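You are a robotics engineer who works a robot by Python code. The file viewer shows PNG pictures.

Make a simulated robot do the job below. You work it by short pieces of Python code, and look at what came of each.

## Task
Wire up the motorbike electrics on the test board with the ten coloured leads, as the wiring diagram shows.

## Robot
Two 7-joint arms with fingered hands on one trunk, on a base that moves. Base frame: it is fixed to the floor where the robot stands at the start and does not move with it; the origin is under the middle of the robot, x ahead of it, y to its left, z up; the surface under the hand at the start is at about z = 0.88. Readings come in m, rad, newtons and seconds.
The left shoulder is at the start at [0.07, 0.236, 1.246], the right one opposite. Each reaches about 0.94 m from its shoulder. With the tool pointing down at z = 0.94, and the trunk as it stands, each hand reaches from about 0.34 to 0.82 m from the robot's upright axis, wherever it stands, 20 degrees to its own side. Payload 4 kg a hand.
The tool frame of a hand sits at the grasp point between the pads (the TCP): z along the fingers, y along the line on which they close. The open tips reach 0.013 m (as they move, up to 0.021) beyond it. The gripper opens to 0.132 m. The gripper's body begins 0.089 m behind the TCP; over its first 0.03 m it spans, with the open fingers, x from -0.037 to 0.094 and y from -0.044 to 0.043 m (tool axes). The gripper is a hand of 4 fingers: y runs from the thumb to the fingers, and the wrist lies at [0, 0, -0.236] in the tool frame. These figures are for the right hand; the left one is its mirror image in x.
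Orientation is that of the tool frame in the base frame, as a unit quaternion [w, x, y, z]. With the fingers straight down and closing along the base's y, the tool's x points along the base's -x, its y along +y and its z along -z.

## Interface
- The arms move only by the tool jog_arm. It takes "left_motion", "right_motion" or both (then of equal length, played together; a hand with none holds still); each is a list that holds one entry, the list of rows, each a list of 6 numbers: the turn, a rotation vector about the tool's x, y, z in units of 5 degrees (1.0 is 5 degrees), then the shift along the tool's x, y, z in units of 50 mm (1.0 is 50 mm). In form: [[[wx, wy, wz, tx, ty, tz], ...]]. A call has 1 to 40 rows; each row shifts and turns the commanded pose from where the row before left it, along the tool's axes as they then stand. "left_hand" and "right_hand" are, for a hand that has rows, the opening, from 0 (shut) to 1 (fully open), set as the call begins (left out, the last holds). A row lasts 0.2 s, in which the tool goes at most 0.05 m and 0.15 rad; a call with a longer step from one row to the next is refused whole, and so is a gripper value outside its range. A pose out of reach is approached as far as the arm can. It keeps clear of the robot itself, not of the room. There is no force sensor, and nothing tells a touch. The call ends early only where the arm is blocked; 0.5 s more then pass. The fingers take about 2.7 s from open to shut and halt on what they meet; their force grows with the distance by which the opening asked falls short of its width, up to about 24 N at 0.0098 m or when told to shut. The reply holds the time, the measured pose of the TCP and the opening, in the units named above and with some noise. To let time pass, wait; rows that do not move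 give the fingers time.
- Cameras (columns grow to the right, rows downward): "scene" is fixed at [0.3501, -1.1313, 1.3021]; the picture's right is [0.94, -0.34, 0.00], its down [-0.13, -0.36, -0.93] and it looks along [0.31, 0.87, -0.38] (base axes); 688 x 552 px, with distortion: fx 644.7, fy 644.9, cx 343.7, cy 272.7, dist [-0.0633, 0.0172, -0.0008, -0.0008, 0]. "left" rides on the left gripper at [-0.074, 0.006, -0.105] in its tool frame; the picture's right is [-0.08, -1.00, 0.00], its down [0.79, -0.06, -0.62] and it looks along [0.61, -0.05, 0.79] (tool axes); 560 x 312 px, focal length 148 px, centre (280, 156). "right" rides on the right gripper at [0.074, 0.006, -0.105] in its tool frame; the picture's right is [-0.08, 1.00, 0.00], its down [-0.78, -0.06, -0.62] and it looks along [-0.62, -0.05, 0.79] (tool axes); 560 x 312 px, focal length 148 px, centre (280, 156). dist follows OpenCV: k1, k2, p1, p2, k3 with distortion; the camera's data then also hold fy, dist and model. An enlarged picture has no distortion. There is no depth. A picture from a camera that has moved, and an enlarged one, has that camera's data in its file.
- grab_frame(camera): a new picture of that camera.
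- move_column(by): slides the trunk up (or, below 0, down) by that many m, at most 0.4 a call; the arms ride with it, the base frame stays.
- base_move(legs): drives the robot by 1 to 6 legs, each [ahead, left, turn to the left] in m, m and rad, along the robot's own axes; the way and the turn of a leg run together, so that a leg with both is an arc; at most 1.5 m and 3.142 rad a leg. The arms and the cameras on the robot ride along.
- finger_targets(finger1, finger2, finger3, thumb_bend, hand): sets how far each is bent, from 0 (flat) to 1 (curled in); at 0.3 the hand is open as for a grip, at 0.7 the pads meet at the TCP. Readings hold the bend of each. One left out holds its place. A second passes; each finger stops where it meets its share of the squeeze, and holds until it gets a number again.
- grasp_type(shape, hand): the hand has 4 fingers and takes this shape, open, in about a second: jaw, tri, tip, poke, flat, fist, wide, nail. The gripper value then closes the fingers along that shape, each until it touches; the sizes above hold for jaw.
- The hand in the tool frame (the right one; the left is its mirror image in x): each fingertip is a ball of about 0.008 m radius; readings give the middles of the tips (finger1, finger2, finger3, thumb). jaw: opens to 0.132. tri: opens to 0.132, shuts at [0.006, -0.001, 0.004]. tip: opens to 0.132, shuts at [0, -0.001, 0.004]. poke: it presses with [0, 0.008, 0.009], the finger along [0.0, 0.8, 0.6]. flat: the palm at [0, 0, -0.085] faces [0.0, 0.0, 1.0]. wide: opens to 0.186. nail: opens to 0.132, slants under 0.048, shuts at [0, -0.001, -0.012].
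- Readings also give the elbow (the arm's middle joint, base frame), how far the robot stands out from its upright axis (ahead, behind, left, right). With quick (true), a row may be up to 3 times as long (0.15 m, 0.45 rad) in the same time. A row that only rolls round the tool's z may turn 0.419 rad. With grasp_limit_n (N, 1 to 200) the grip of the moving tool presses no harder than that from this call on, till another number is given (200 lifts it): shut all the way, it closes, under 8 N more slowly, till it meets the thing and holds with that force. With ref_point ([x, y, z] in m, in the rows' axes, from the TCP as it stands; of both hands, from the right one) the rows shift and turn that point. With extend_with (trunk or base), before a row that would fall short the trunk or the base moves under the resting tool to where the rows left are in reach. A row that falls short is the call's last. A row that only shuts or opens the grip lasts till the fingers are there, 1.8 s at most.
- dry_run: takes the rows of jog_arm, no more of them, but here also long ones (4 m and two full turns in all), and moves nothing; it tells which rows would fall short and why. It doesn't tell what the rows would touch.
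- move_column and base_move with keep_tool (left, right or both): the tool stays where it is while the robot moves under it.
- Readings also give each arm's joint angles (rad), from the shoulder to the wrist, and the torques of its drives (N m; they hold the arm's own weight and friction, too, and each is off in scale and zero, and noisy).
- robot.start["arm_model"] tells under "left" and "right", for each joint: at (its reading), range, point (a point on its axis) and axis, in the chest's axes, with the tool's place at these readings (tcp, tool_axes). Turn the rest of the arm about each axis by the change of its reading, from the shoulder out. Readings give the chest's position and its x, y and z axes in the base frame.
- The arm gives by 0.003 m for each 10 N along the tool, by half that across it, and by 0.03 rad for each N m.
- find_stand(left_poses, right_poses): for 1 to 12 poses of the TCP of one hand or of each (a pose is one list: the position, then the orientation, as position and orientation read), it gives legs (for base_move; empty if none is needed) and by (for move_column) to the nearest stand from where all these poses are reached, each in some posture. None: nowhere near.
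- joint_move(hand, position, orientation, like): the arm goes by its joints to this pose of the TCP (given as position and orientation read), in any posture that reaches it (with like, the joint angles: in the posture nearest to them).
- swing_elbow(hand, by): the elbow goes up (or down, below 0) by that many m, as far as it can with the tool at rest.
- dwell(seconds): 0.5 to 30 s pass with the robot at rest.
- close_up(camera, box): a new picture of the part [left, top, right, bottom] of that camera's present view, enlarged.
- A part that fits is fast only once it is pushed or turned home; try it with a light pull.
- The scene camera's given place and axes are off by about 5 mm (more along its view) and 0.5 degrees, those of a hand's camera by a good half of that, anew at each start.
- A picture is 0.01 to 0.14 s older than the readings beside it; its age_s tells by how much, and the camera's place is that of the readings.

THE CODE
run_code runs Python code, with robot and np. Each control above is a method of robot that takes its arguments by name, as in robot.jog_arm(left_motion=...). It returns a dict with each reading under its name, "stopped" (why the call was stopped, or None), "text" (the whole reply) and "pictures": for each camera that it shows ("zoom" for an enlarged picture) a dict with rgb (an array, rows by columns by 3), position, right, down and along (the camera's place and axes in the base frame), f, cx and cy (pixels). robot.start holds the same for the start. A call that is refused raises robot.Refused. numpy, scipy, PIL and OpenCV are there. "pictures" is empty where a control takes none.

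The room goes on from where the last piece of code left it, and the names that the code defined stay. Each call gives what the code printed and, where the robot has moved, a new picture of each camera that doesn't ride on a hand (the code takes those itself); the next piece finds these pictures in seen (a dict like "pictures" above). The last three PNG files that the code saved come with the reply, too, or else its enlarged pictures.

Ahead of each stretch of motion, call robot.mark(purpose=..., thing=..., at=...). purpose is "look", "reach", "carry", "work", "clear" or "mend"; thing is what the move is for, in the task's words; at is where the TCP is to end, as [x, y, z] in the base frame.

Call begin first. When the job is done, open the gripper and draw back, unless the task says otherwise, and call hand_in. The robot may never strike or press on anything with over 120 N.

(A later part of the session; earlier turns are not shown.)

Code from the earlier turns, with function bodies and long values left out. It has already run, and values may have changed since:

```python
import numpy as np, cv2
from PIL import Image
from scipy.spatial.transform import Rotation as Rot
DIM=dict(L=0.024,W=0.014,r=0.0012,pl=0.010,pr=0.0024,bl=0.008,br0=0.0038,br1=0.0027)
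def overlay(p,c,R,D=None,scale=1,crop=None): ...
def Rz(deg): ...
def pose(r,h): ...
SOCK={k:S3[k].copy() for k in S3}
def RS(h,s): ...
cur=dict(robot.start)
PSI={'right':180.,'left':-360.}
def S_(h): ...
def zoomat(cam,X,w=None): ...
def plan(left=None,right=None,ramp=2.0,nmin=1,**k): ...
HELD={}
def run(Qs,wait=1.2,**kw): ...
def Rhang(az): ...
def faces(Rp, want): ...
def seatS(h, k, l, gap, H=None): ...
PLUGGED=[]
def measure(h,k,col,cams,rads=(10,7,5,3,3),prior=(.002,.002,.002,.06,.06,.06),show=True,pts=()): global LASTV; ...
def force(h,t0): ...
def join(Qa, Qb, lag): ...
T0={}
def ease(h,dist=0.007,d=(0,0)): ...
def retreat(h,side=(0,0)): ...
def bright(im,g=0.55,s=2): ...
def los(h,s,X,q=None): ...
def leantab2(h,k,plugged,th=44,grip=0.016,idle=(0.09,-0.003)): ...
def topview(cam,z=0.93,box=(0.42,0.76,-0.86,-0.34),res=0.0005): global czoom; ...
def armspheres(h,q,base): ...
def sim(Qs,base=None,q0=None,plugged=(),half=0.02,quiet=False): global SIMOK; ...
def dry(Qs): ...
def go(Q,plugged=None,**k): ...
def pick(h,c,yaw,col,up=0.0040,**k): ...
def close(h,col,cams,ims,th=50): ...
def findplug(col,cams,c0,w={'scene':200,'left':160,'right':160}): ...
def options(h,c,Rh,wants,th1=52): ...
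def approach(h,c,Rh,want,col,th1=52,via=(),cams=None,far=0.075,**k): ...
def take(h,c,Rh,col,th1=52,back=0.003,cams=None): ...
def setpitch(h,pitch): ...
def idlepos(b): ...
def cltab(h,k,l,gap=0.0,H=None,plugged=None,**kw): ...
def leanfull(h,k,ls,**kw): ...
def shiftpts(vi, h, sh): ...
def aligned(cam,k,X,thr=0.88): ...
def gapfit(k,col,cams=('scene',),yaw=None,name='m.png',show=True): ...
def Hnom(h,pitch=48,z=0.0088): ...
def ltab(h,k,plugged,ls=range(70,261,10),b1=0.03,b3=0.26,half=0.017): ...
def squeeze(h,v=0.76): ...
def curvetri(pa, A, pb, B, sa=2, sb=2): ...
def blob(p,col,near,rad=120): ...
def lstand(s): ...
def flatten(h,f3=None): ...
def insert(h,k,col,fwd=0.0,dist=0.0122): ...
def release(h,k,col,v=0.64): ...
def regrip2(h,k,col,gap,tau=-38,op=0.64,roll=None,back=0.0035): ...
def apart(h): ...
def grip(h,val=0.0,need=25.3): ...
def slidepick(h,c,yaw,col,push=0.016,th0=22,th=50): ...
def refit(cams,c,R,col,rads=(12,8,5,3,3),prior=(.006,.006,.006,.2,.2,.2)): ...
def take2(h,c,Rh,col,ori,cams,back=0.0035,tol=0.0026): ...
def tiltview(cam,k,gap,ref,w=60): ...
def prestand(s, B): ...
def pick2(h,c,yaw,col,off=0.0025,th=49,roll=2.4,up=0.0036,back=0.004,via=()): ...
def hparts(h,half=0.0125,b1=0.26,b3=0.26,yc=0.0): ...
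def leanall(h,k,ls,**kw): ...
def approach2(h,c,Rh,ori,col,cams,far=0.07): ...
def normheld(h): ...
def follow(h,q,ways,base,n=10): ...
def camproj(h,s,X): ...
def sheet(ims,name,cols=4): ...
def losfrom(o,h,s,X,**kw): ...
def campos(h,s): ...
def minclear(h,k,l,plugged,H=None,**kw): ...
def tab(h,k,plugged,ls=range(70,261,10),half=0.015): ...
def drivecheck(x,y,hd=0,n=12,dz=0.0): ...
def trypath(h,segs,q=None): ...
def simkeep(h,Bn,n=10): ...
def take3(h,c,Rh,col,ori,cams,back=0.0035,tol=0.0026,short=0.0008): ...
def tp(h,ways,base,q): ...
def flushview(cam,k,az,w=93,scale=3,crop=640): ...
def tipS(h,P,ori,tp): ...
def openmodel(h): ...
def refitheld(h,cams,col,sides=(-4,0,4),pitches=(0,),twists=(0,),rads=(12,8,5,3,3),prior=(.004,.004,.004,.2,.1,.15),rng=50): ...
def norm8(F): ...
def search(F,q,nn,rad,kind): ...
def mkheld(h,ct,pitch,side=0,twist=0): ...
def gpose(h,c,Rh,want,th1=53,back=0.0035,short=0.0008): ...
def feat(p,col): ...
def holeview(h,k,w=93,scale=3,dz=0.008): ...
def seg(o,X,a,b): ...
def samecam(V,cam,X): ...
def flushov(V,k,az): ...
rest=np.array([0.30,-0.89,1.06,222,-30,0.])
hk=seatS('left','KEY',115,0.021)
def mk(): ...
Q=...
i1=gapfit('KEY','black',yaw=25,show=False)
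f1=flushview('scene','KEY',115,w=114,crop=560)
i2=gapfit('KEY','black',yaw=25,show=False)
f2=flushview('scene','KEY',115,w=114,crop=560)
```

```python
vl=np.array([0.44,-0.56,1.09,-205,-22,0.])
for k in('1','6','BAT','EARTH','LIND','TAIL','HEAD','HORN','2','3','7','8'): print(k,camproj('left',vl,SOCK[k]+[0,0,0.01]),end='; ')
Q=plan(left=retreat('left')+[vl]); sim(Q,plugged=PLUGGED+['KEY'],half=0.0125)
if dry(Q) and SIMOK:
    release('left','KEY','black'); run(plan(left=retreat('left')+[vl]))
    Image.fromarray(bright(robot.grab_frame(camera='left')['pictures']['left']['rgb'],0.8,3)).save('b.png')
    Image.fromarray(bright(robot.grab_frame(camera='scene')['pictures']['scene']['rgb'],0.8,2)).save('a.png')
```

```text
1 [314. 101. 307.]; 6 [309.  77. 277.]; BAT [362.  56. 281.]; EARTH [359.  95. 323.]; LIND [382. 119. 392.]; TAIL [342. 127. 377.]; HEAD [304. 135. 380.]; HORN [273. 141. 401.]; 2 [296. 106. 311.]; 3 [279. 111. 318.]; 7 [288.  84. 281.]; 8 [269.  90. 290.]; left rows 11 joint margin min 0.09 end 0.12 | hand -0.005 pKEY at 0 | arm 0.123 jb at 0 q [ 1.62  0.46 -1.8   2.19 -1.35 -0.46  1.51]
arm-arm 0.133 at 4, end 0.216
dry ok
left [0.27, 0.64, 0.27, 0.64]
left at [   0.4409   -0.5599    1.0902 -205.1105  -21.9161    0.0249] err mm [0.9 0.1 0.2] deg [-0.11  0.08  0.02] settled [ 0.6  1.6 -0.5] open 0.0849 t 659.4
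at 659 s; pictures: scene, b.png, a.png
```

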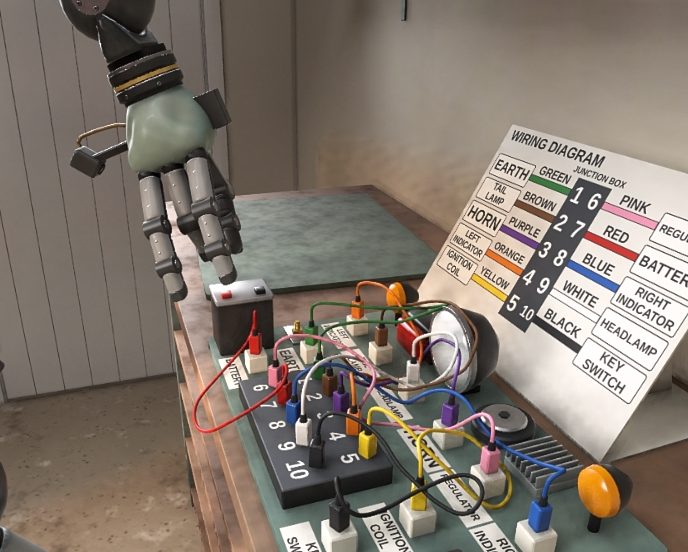

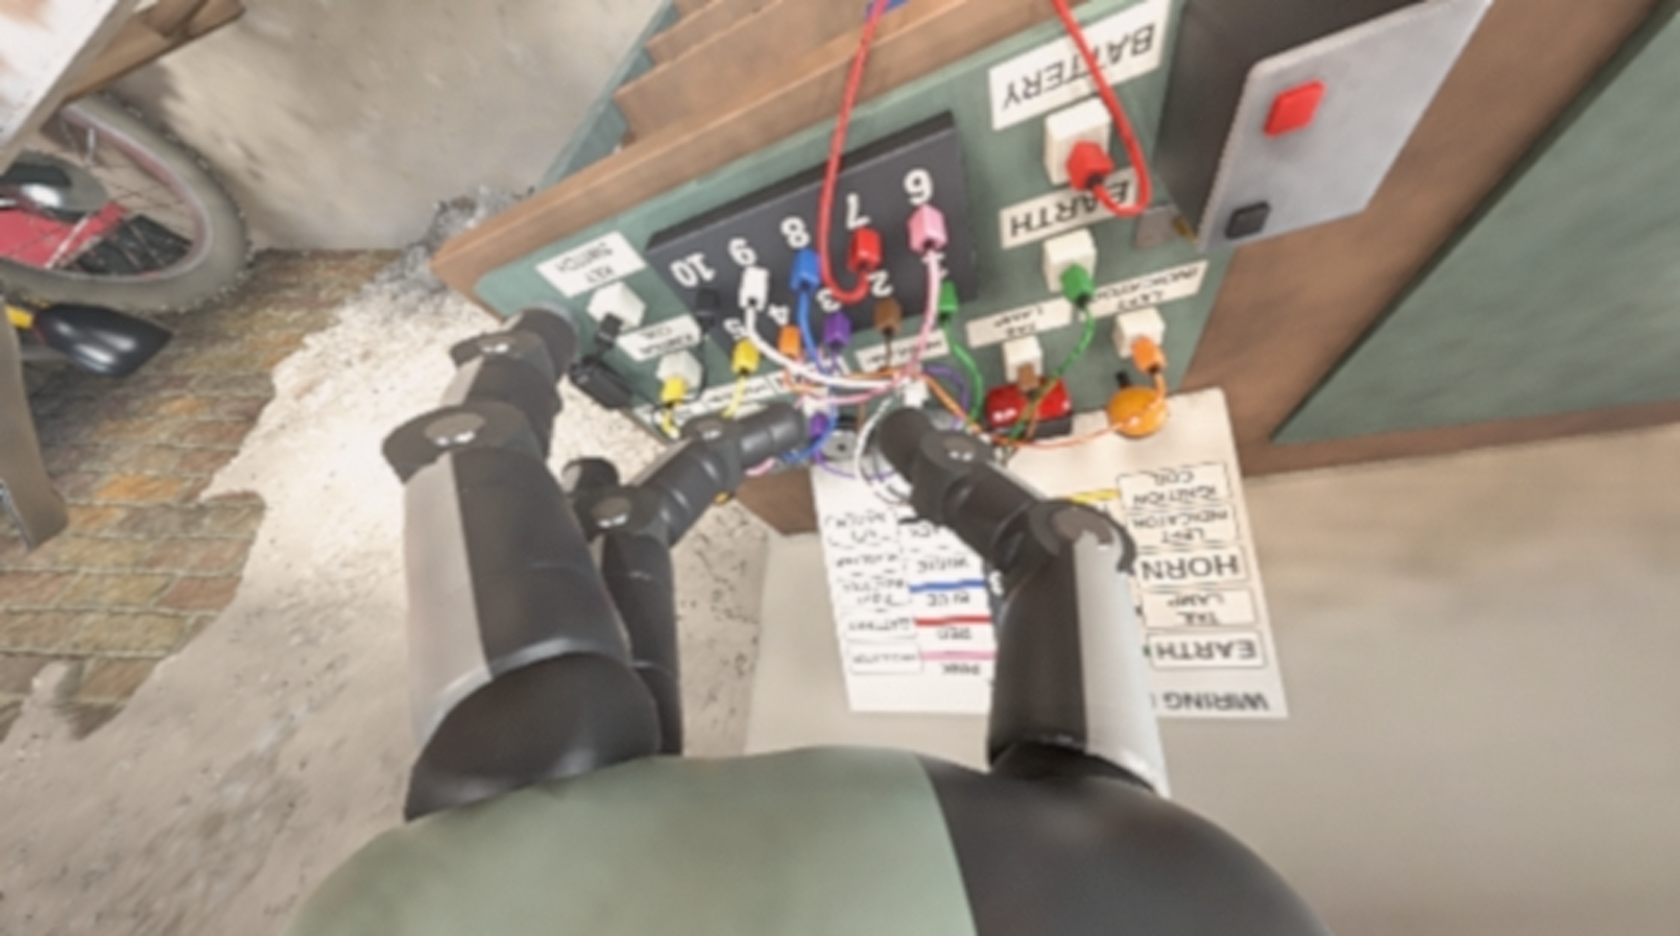

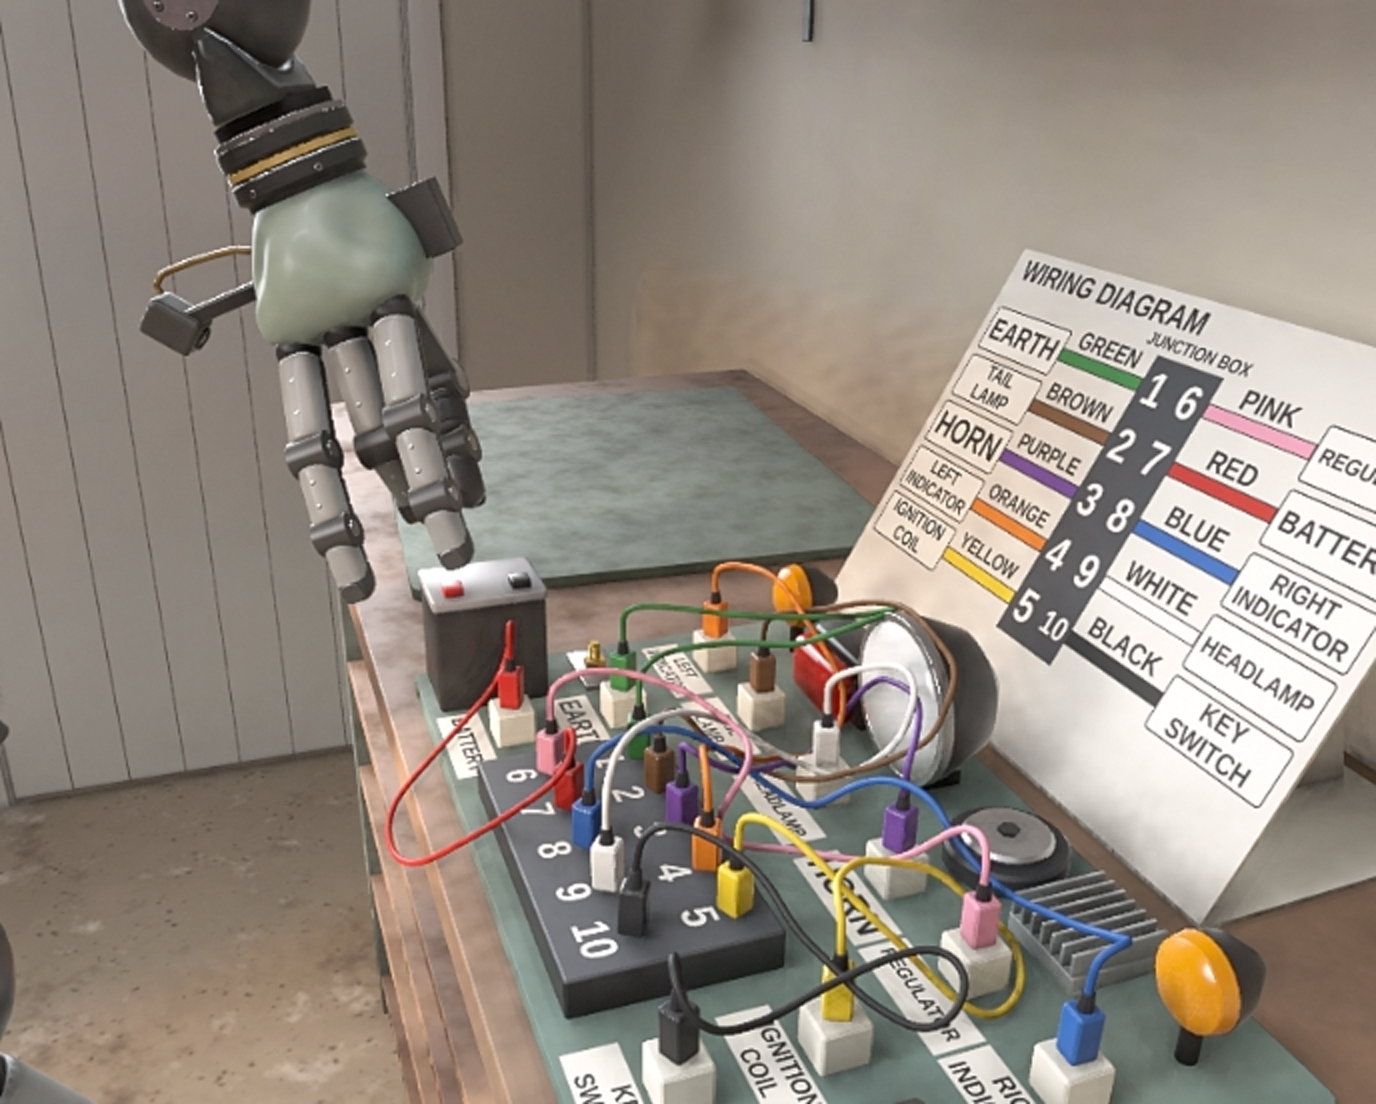

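```python
W={'green':('1','EARTH'),'brown':('2','TAIL'),'purple':('3','HORN'),'orange':('4','LIND'),'yellow':('5','COIL'),'pink':('6','REG'),'red':('7','BAT'),'blue':('8','RIND'),'white':('9','HEAD'),'black':('10','KEY')}
A=[];Bb=[]
for col,(a,b) in W.items():
    for k,L_ in((a,A),(b,Bb)):
        im=gapfit(k,col,show=False)[0]; im=cv2.resize(im,(380,380),interpolation=cv2.INTER_AREA); cv2.putText(im,k,(6,26),cv2.FONT_HERSHEY_SIMPLEX,0.9,(0,255,0),2); L_.append(im)
sheet(A,'a.png',5); sheet(Bb,'b.png',5)
```

```text
1 green gap 0.0 xy [-0.2  0.1] axis [-0.002 -0.001 -1.   ] e 0.39 []
EARTH green gap -0.0 xy [ 0. -0.] axis [ 0.004  0.    -1.   ] e 0.31 []
2 brown gap 0.2 xy [-0.1  0. ] axis [ 0.004 -0.012 -1.   ] e 0.49 []
TAIL brown gap 0.0 xy [ 0. -0.] axis [-0.005 -0.001 -1.   ] e 0.38 []
3 purple gap 0.6 xy [-0.2  0.1] axis [ 0.01  -0.004 -1.   ] e 0.56 []
HORN purple gap 0.6 xy [ 0.2 -0.1] axis [-0.01  -0.003 -1.   ] e 0.47 []
4 orange gap -0.3 xy [-0.  0.] axis [ 0.011 -0.01  -1.   ] e 0.60 []
LIND orange gap -0.0 xy [-0.1  0. ] axis [ 0.009 -0.003 -1.   ] e 0.42 []
5 yellow gap -0.7 xy [ 0.1 -0. ] axis [ 0.005  0.012 -1.   ] e 0.47 []
COIL yellow gap -0.1 xy [-0.1  0.1] axis [ 0.    -0.012 -1.   ] e 0.44 []
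6 pink gap 0.1 xy [-0.3  0.1] axis [ 0.002 -0.005 -1.   ] e 0.78 []
REG pink gap 0.1 xy [ 0.  -0.1] axis [-0.012 -0.019 -1.   ] e 0.66 []
7 red gap -0.2 xy [ 0.1 -0. ] axis [-0.001 -0.001 -1.   ] e 0.48 []
BAT red gap -0.4 xy [ 0.1 -0. ] axis [ 0.011 -0.005 -1.   ] e 0.57 []
8 blue gap 0.8 xy [-0.3  0.1] axis [-0.001  0.001 -1.   ] e 0.62 []
RIND blue gap 0.4 xy [ 0.2 -0.2] axis [-0.028 -0.01  -1.   ] e 0.42 []
9 white gap 0.2 xy [-0.3  0.1] axis [ 0.015 -0.021 -1.   ] e 0.71 []
HEAD white gap -0.9 xy [ 0.1 -0. ] axis [-0.002 -0.001 -1.   ] e 0.56 []
10 black gap -1.1 xy [ 0.2 -0. ] axis [-0.036  0.016 -0.999] e 0.58 []
KEY black gap 0.0 xy [0. 0.] axis [ 0.002 -0.001 -1.   ] e 0.60 []
at 659 s; pictures: a.png, b.png
```

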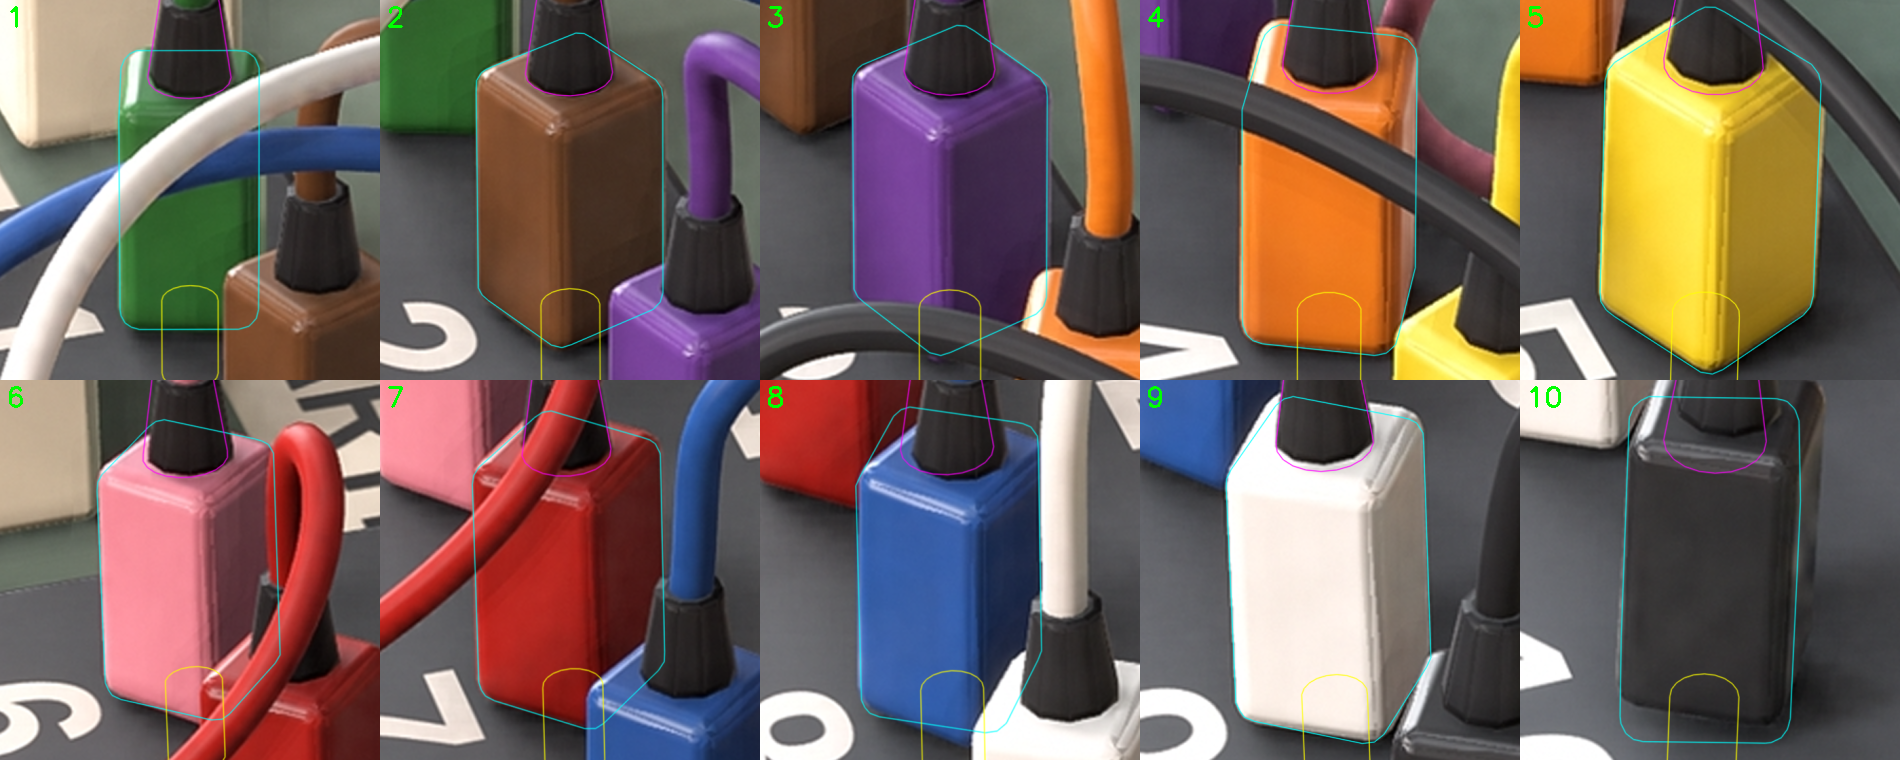

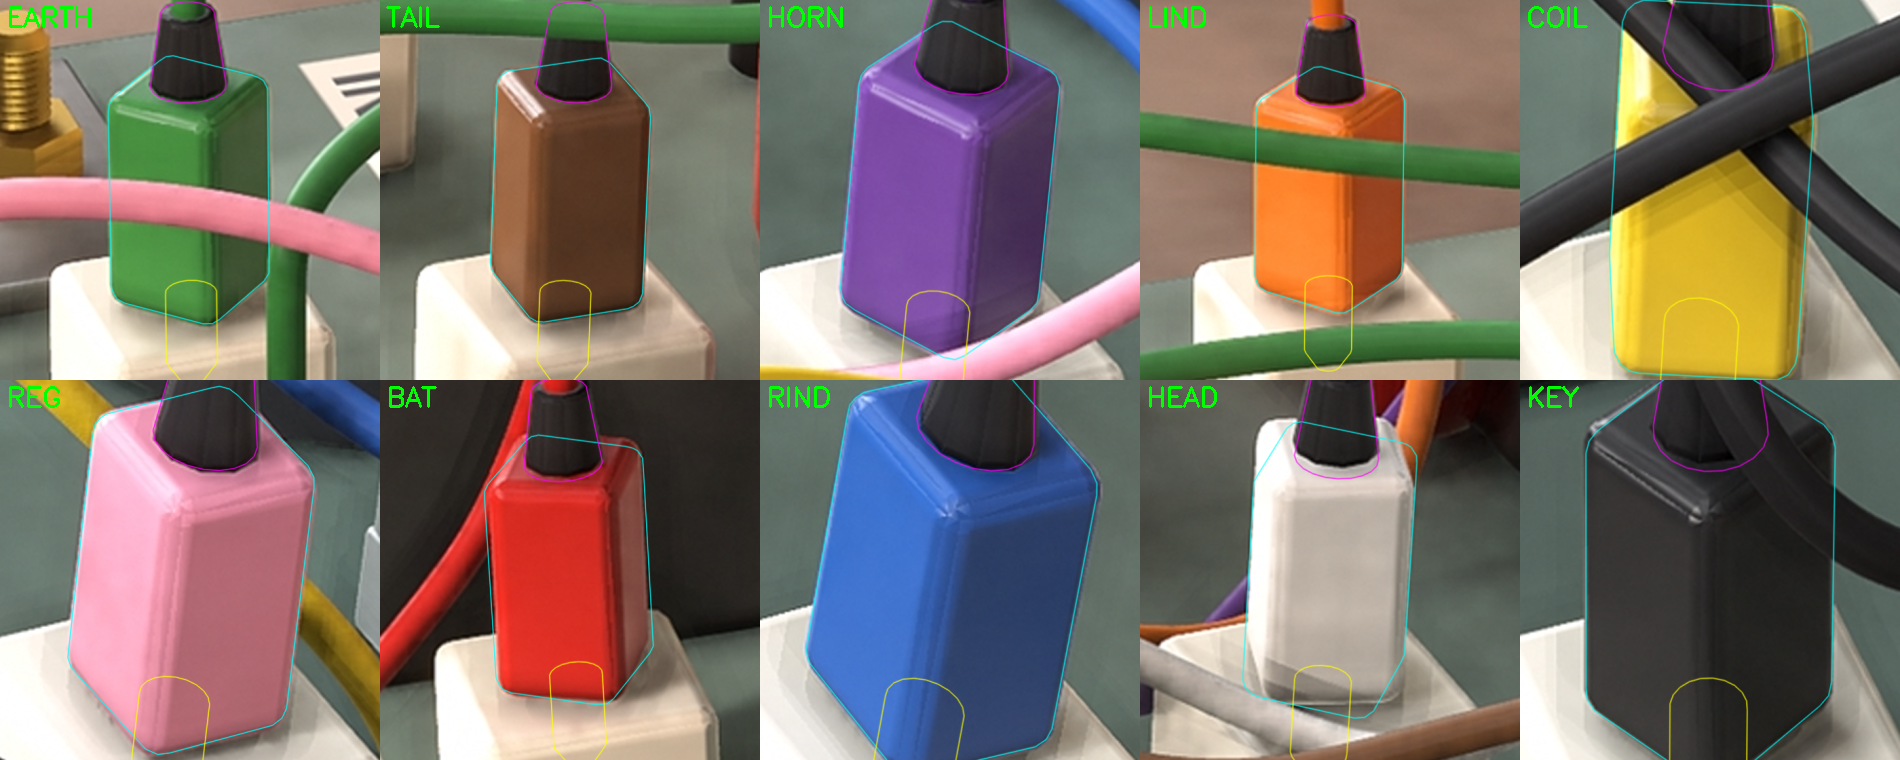

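```python
def fo(cam,k,az,g=0.5,crop=620):
    p=zoomat(cam,SOCK[k]+[0,0,0.014]); q=dict(p); q['rgb']=(255*(p['rgb']/255.)**g).astype(np.uint8); im=overlay(q,SOCK[k]+[0,0,DIM['L']/2],Rhang(az),scale=3,crop=crop); cv2.putText(im,k+' '+cam,(6,26),cv2.FONT_HERSHEY_SIMPLEX,0.9,(0,255,0),2); return im
sheet([fo('scene','10',238),fo('scene','9',234,0.9),fo('scene','8',220,0.7),fo('scene','HEAD',163,1.0),fo('scene','3',30,0.6),fo('scene','HORN',10,0.6)],'a.png',3)
```

```text
at 659 s; pictures: a.png
```

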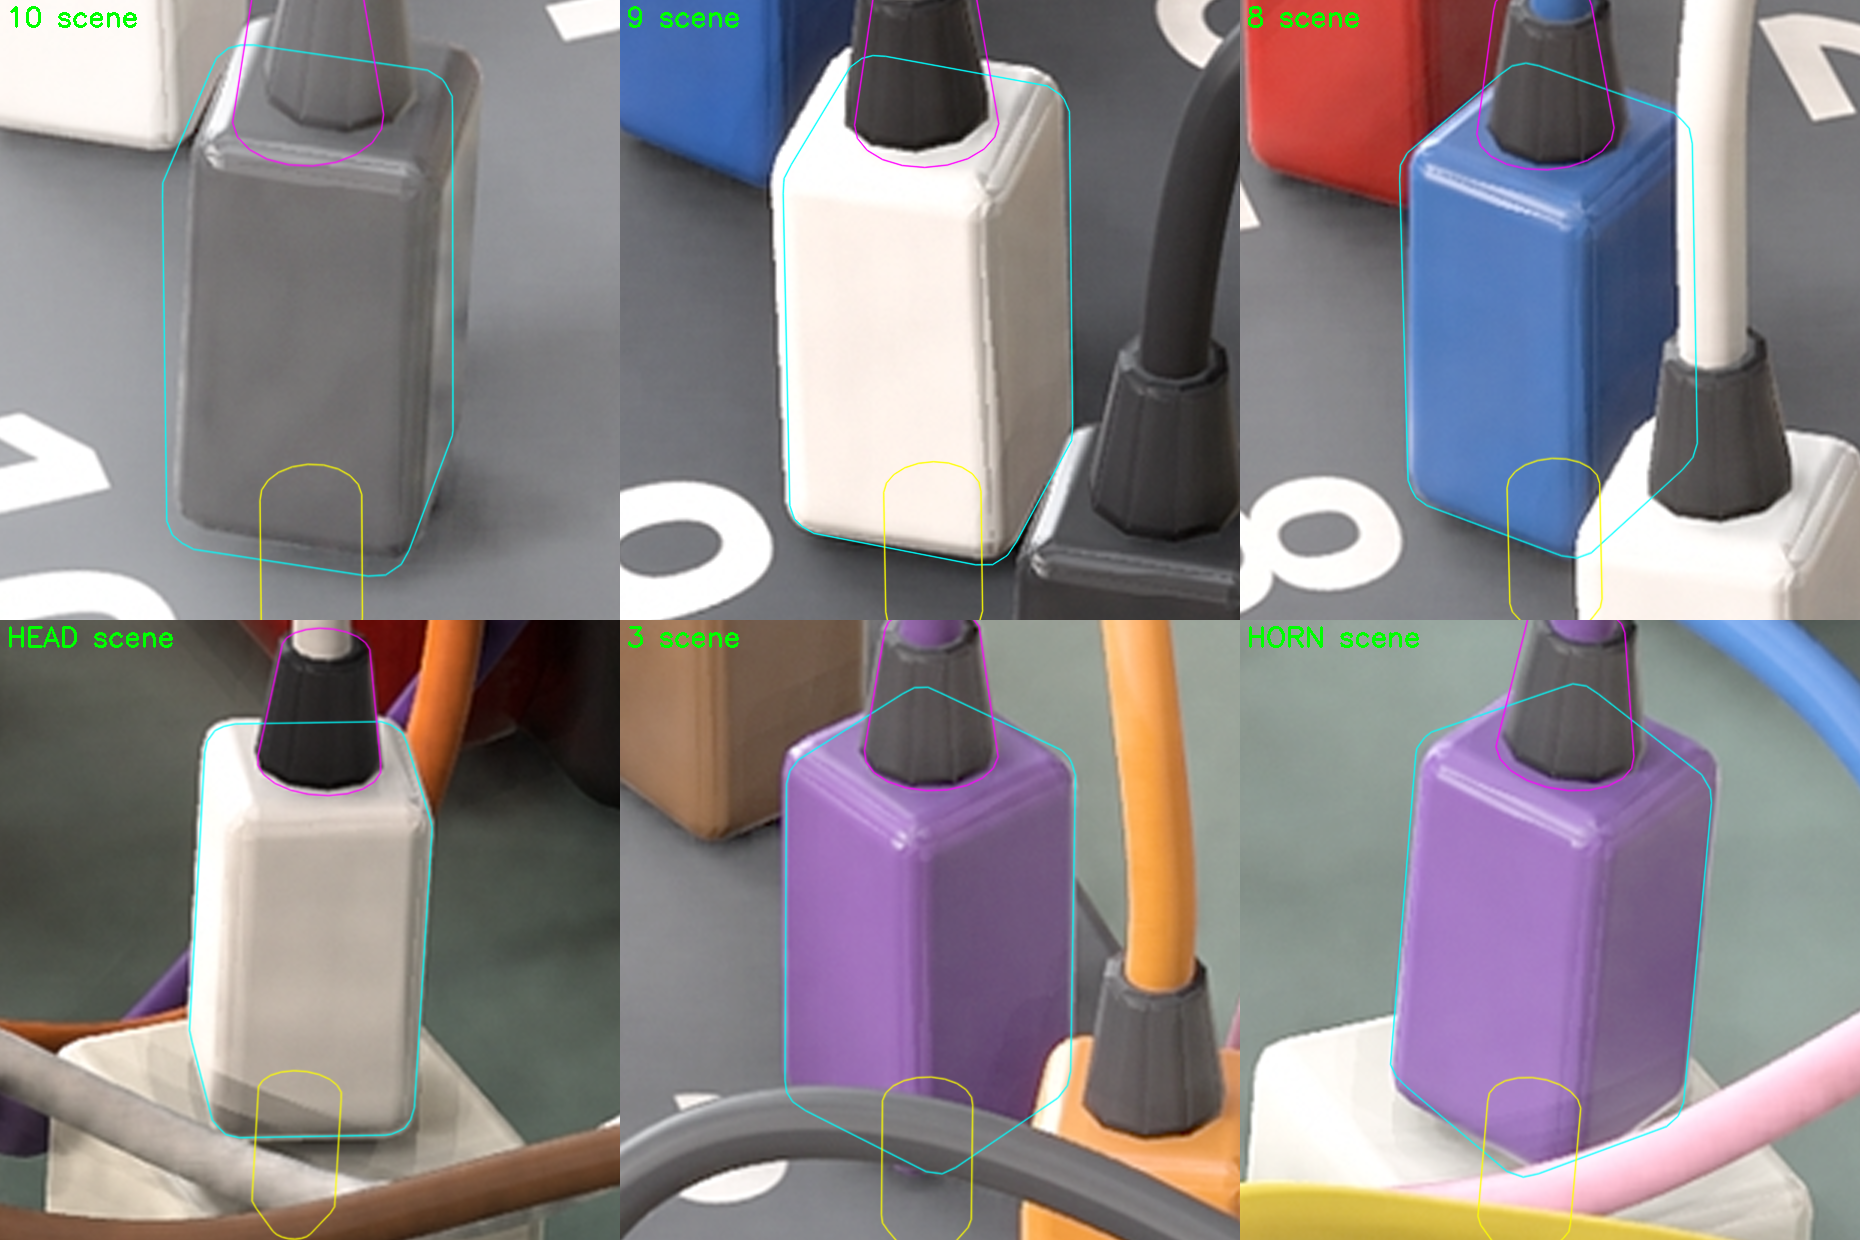

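```python
print(DIM)
sheet([fo('scene','10',238,0.45,900),fo('left','10',238,0.45,900)],'a.png',2)
```

```text
{'L': 0.0235, 'W': 0.0127, 'r': 0.0018, 'pl': 0.0098, 'pr': 0.0026, 'bl': 0.008, 'br0': 0.0038, 'br1': 0.0027}
at 659 s; pictures: a.png
```

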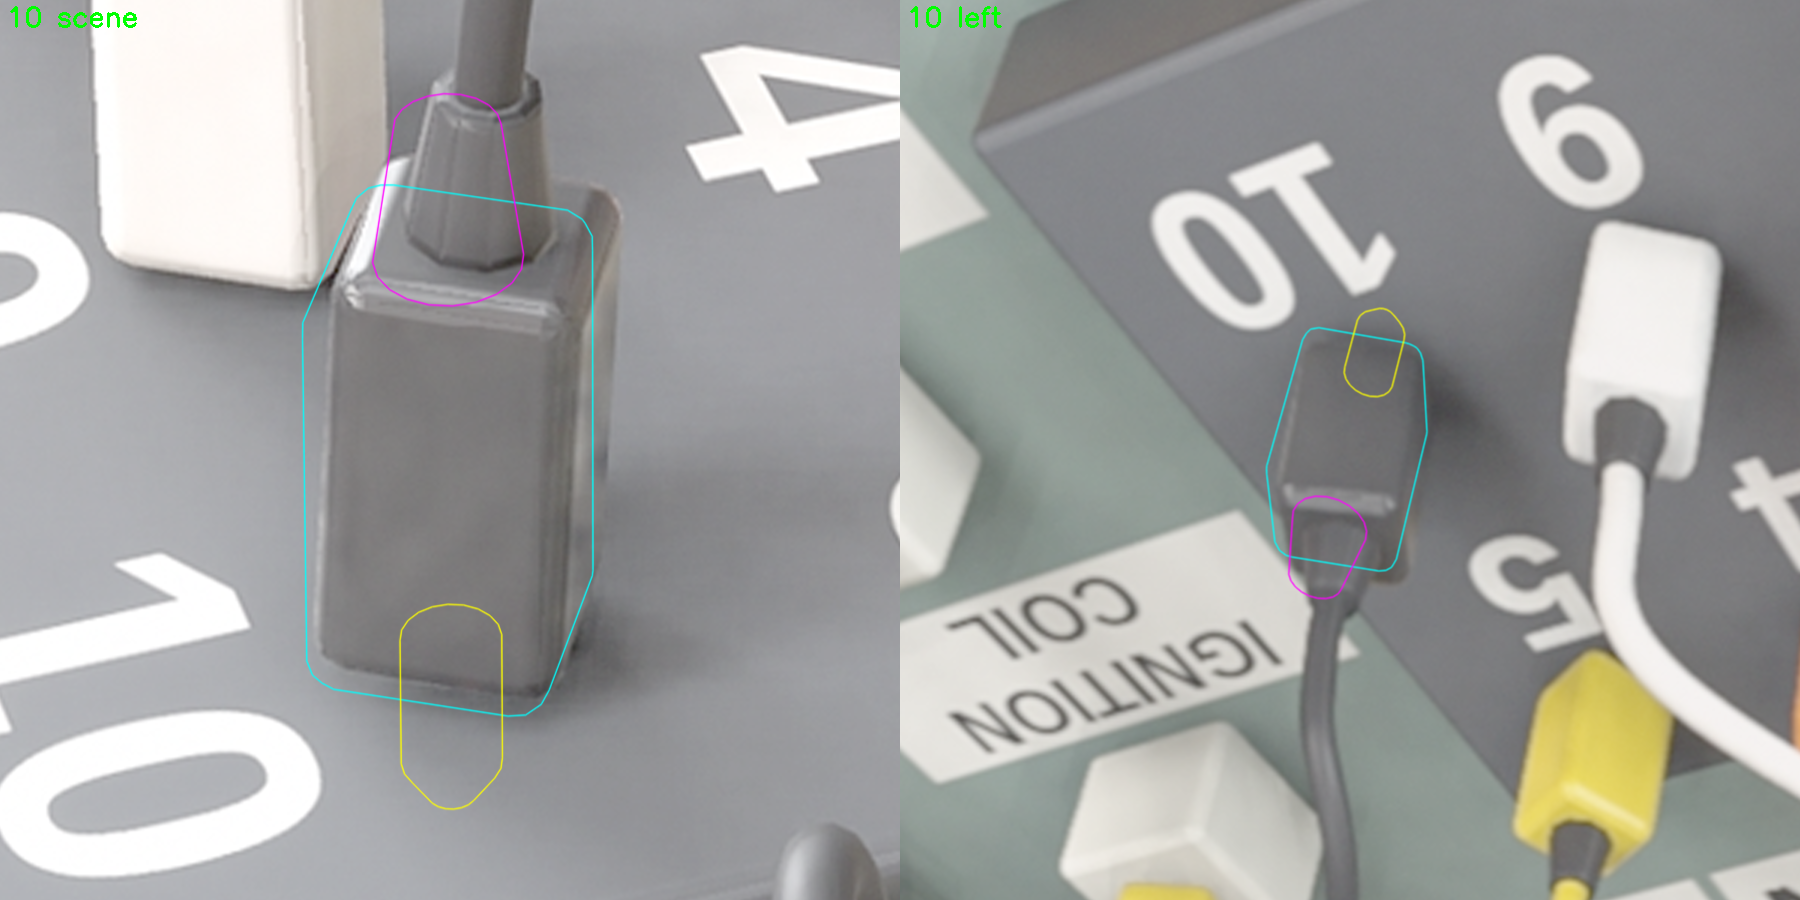

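```python
def tilted(k,az,tilt,taz,gap,piv=0.005):
    Rt=Rot.from_rotvec(np.cross([0,0,1],Rz(taz)[:,0])*np.radians(tilt)).as_matrix(); return SOCK[k]+[0,0,gap-piv]+Rt@[0,0,piv+DIM['L']/2],Rt@Rhang(az)
cT,RT=tilted('10',238,6,48,0.0006); p=zoomat('scene',SOCK['10']+[0,0,0.014]); q=dict(p); q['rgb']=(255*(p['rgb']/255.)**0.45).astype(np.uint8)
Image.fromarray(overlay(q,cT,RT,scale=3,crop=900)).save('a.png')
PSI['right']=S_('right')[3]
g,Rp=gpose('right',cT,RT,238,th1=46,back=0.004,short=0.0005); print(g)
P,R=g[:3],RS('right',g); Hh=(R.T@(cT-P),R.T@Rp); others=[k for k in PLUGGED if k!='10']
leanall('right','10',(122,),H=Hh,half=0.019,plugged=others)
u=Rz(g[3])[:,0]; pre=g.copy(); pre[:3]+=u*0.018+[0,0,0.018]; p2=g.copy(); p2[:3]+=u*0.05+[0,0,0.10]
Q=plan(right=[p2,pre],v=0.035); sim(Q,plugged=others,half=0.019); dry(Q); sim(plan(right=[p2,pre,g]),plugged=others,half=0.019); print(cur['right_fingertips'])
```

```text
[  0.4901  -0.6787   0.937  237.1312 -38.0831  -1.3214]
r 10 122 f2 14p9 th 15p5
right rows 12 joint margin min 0.24 end 0.83 | hand 0.025 pKEY at 12 | arm 0.099 scenecam at 9 q [ 1.15  0.74 -1.72  1.68 -0.55 -0.06 -0.48]
arm-arm 0.041 at 8, end 0.068
dry ok
right rows 11 joint margin min 0.24 end 0.83 | hand 0.012 p9 at 11 | arm 0.099 scenecam at 7 q [ 1.13  0.68 -1.74  1.61 -0.52 -0.05 -0.48]
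arm-arm 0.040 at 7, end 0.069
[[0.0232, 0.0764, 0.0039], [0.0005, 0.0187, 0.0049], [-0.0233, 0.0777, 0.0044], [0.0001, -0.0202, 0.0043]]
at 659 s; pictures: scene, a.png
```

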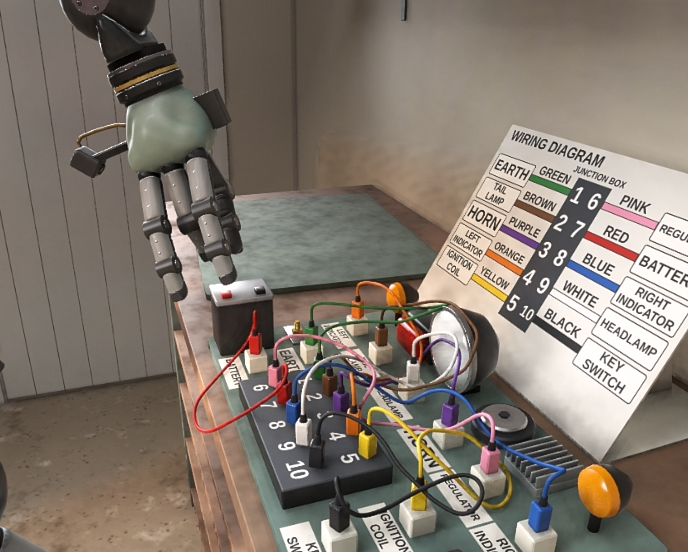

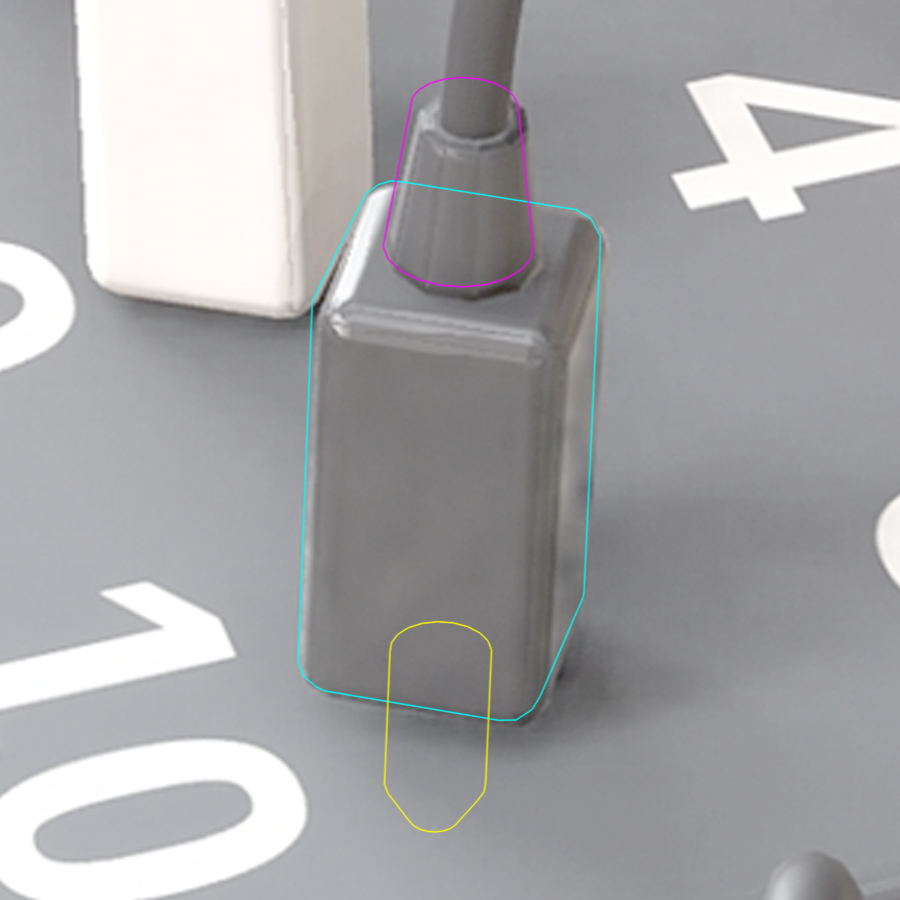

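```python
cT,RT=tilted('10',238,5.5,42,0.0003); g,Rp=gpose('right',cT,RT,238,th1=46,back=0.004,short=0.0005)
pre=g.copy(); pre[:3]+=u*0.016+[0,0,0.016]; p2=g.copy(); p2[:3]+=u*0.05+[0,0,0.085]
robot.mark(purpose='mend',thing='canted black plug in socket 10',at=[float(x) for x in g[:3]])
if go(plan(right=[p2,pre],v=0.035),plugged=others,wait=0.7):
    p=zoomat('right',cT); q=dict(p); q['rgb']=(255*(p['rgb']/255.)**0.55).astype(np.uint8); Image.fromarray(overlay(q,cT,RT,scale=3)).save('a.png')
    Image.fromarray(bright(robot.grab_frame(camera='right')['pictures']['right']['rgb'],0.7,2)).save('b.png')
```

```text
right rows 11 joint margin min 0.24 end 0.83 | hand 0.025 pKEY at 11 | arm 0.098 scenecam at 8 q [ 1.15  0.74 -1.73  1.67 -0.53 -0.04 -0.48]
arm-arm 0.047 at 8, end 0.070
dry ok
right at [  0.4821  -0.6936   0.9532 236.4777 -38.7269  -2.0195] err mm [ 0.6 -1.1  0.5] deg [-0.24 -0.03 -0.08] settled [-0.2  0.  -0.3] open 0.0844 t 662.6
at 663 s; pictures: scene, a.png, b.png
```

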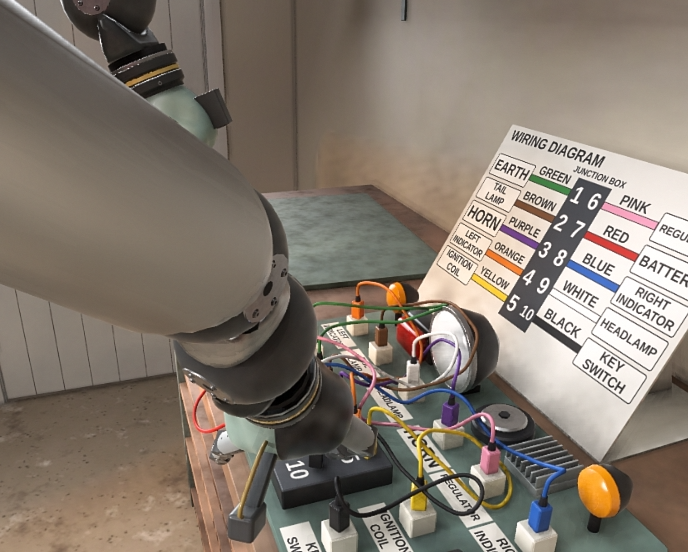

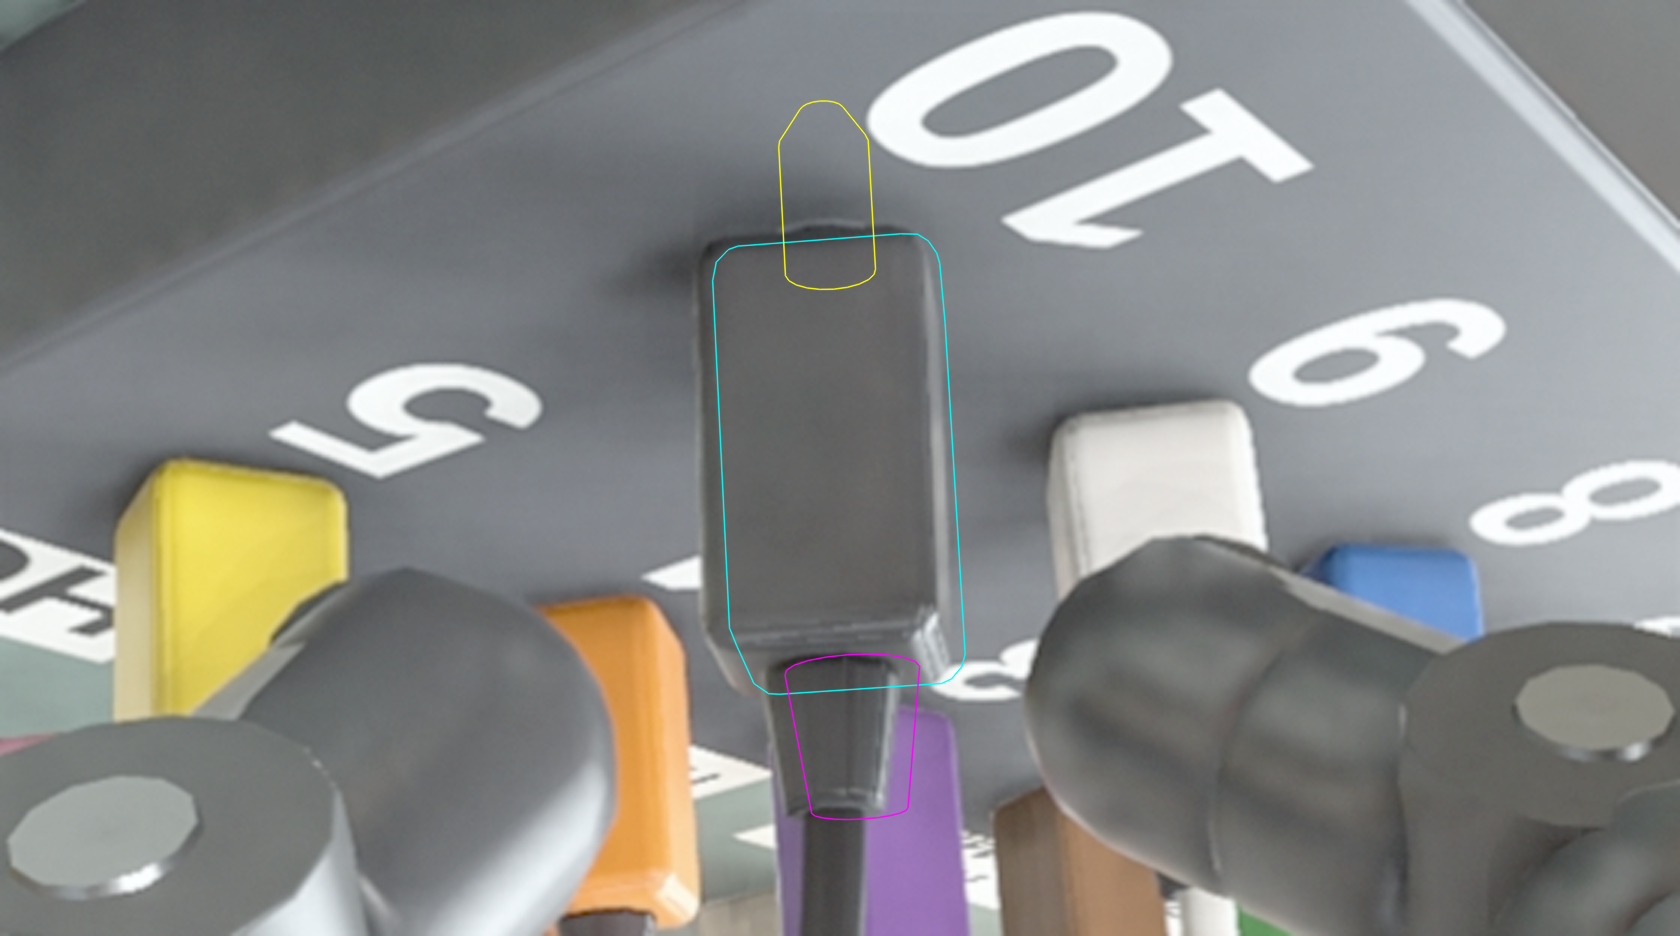

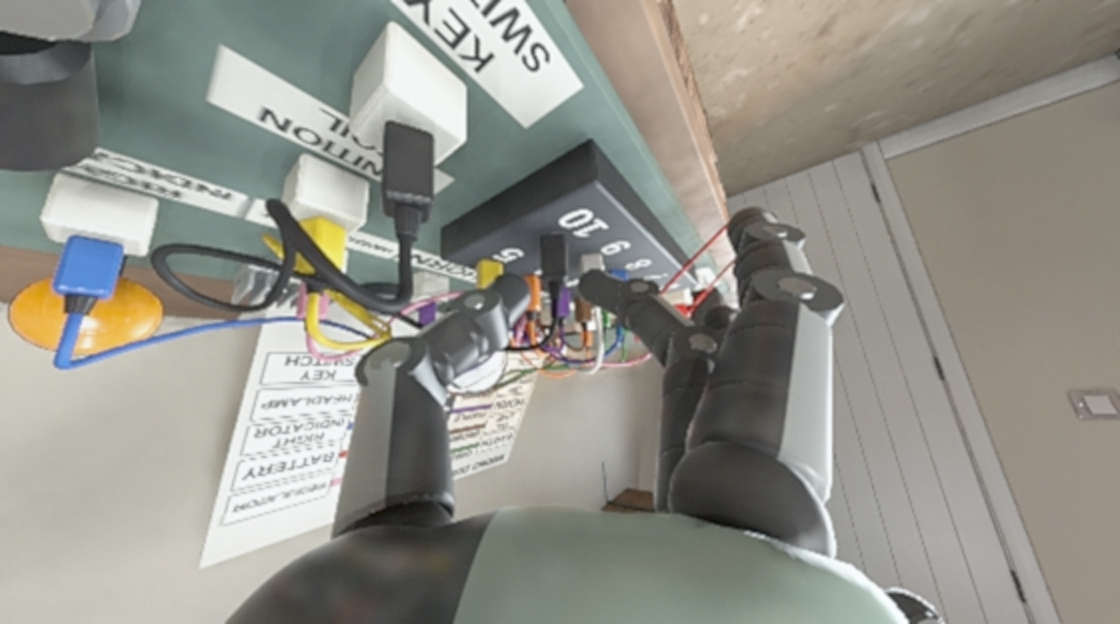

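```python
R=RS('right',g); g2=g.copy(); g2[:3]+=-0.0007*R[:,1]
run(plan(right=[g2],v=0.012,ramp=1.5),wait=0.5); T0['right']=np.array(cur['right_joint torques'])
okg=grip('right',0.0,need=26); print('force',force('right',T0['right']))
def snap():
    p=zoomat('right',SOCK['10']+[0,0,0.012]); a=(255*(p['rgb']/255.)**0.55).astype(np.uint8); p=zoomat('left',SOCK['10']+[0,0,0.012]); b=(255*(p['rgb']/255.)**0.55).astype(np.uint8)
    return np.hstack([cv2.resize(a[:,100:460],None,fx=2,fy=2,interpolation=cv2.INTER_CUBIC),cv2.resize(b[52:260,160:400],None,fx=3,fy=3,interpolation=cv2.INTER_CUBIC)])
s0=snap()
if okg:
    s=S_('right'); P,R=pose(cur,'right'); HELD['right']=(R.T@(cT-P),R.T@faces(RT,238)); normheld('right'); up_=seatS('right','10',122,0.0); print(s,up_)
    d=up_-s; d[3]=0; Q=np.array([s,s+d*0.35+[0,0,-0.002,0,0,0],s+d*0.7+[0,0,-0.004,0,0,0],s+d+[0,0,-0.0055,0,0,0],s+d+[0,0,-0.007,0,0,0]])
    run({'right':Q},wait=0.6); print('force',force('right',T0['right']))
s1=snap(); Image.fromarray(np.vstack([s0,s1])).save('a.png')
```

```text
right at [  0.4906  -0.6781   0.9366 236.5626 -38.7203  -1.9709] err mm [-0.2  1.2 -0. ] deg [-0.15 -0.02 -0.03] settled [-0.3  1.5 -0.7] open 0.0844 t 663.5
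right open 0.0064 tips [[0.0006, 0.0128, 0.0065], [0.0005, -0.0153, 0.0035]] t 664.2
right apart 24.1 [0.15, 0.69, 0.14, 0.67] t 665.1
force [-3.2 -2.9  6.5]
[  0.4908  -0.6784   0.9362 236.5108 -38.8805  -2.1215] [  0.4891  -0.6799   0.9358 237.785  -44.19    -0.2022]
right at [  0.4907  -0.6781   0.9343 236.6669 -44.2289  -0.12  ] err mm [1.6 1.8 5.5] deg [ 0.16 -0.04  0.08] settled [0.6 0.7 1.4] open 0.0099 t 666.2
force [-2.  -1.8 -7.6]
at 666 s; pictures: scene, a.png
```

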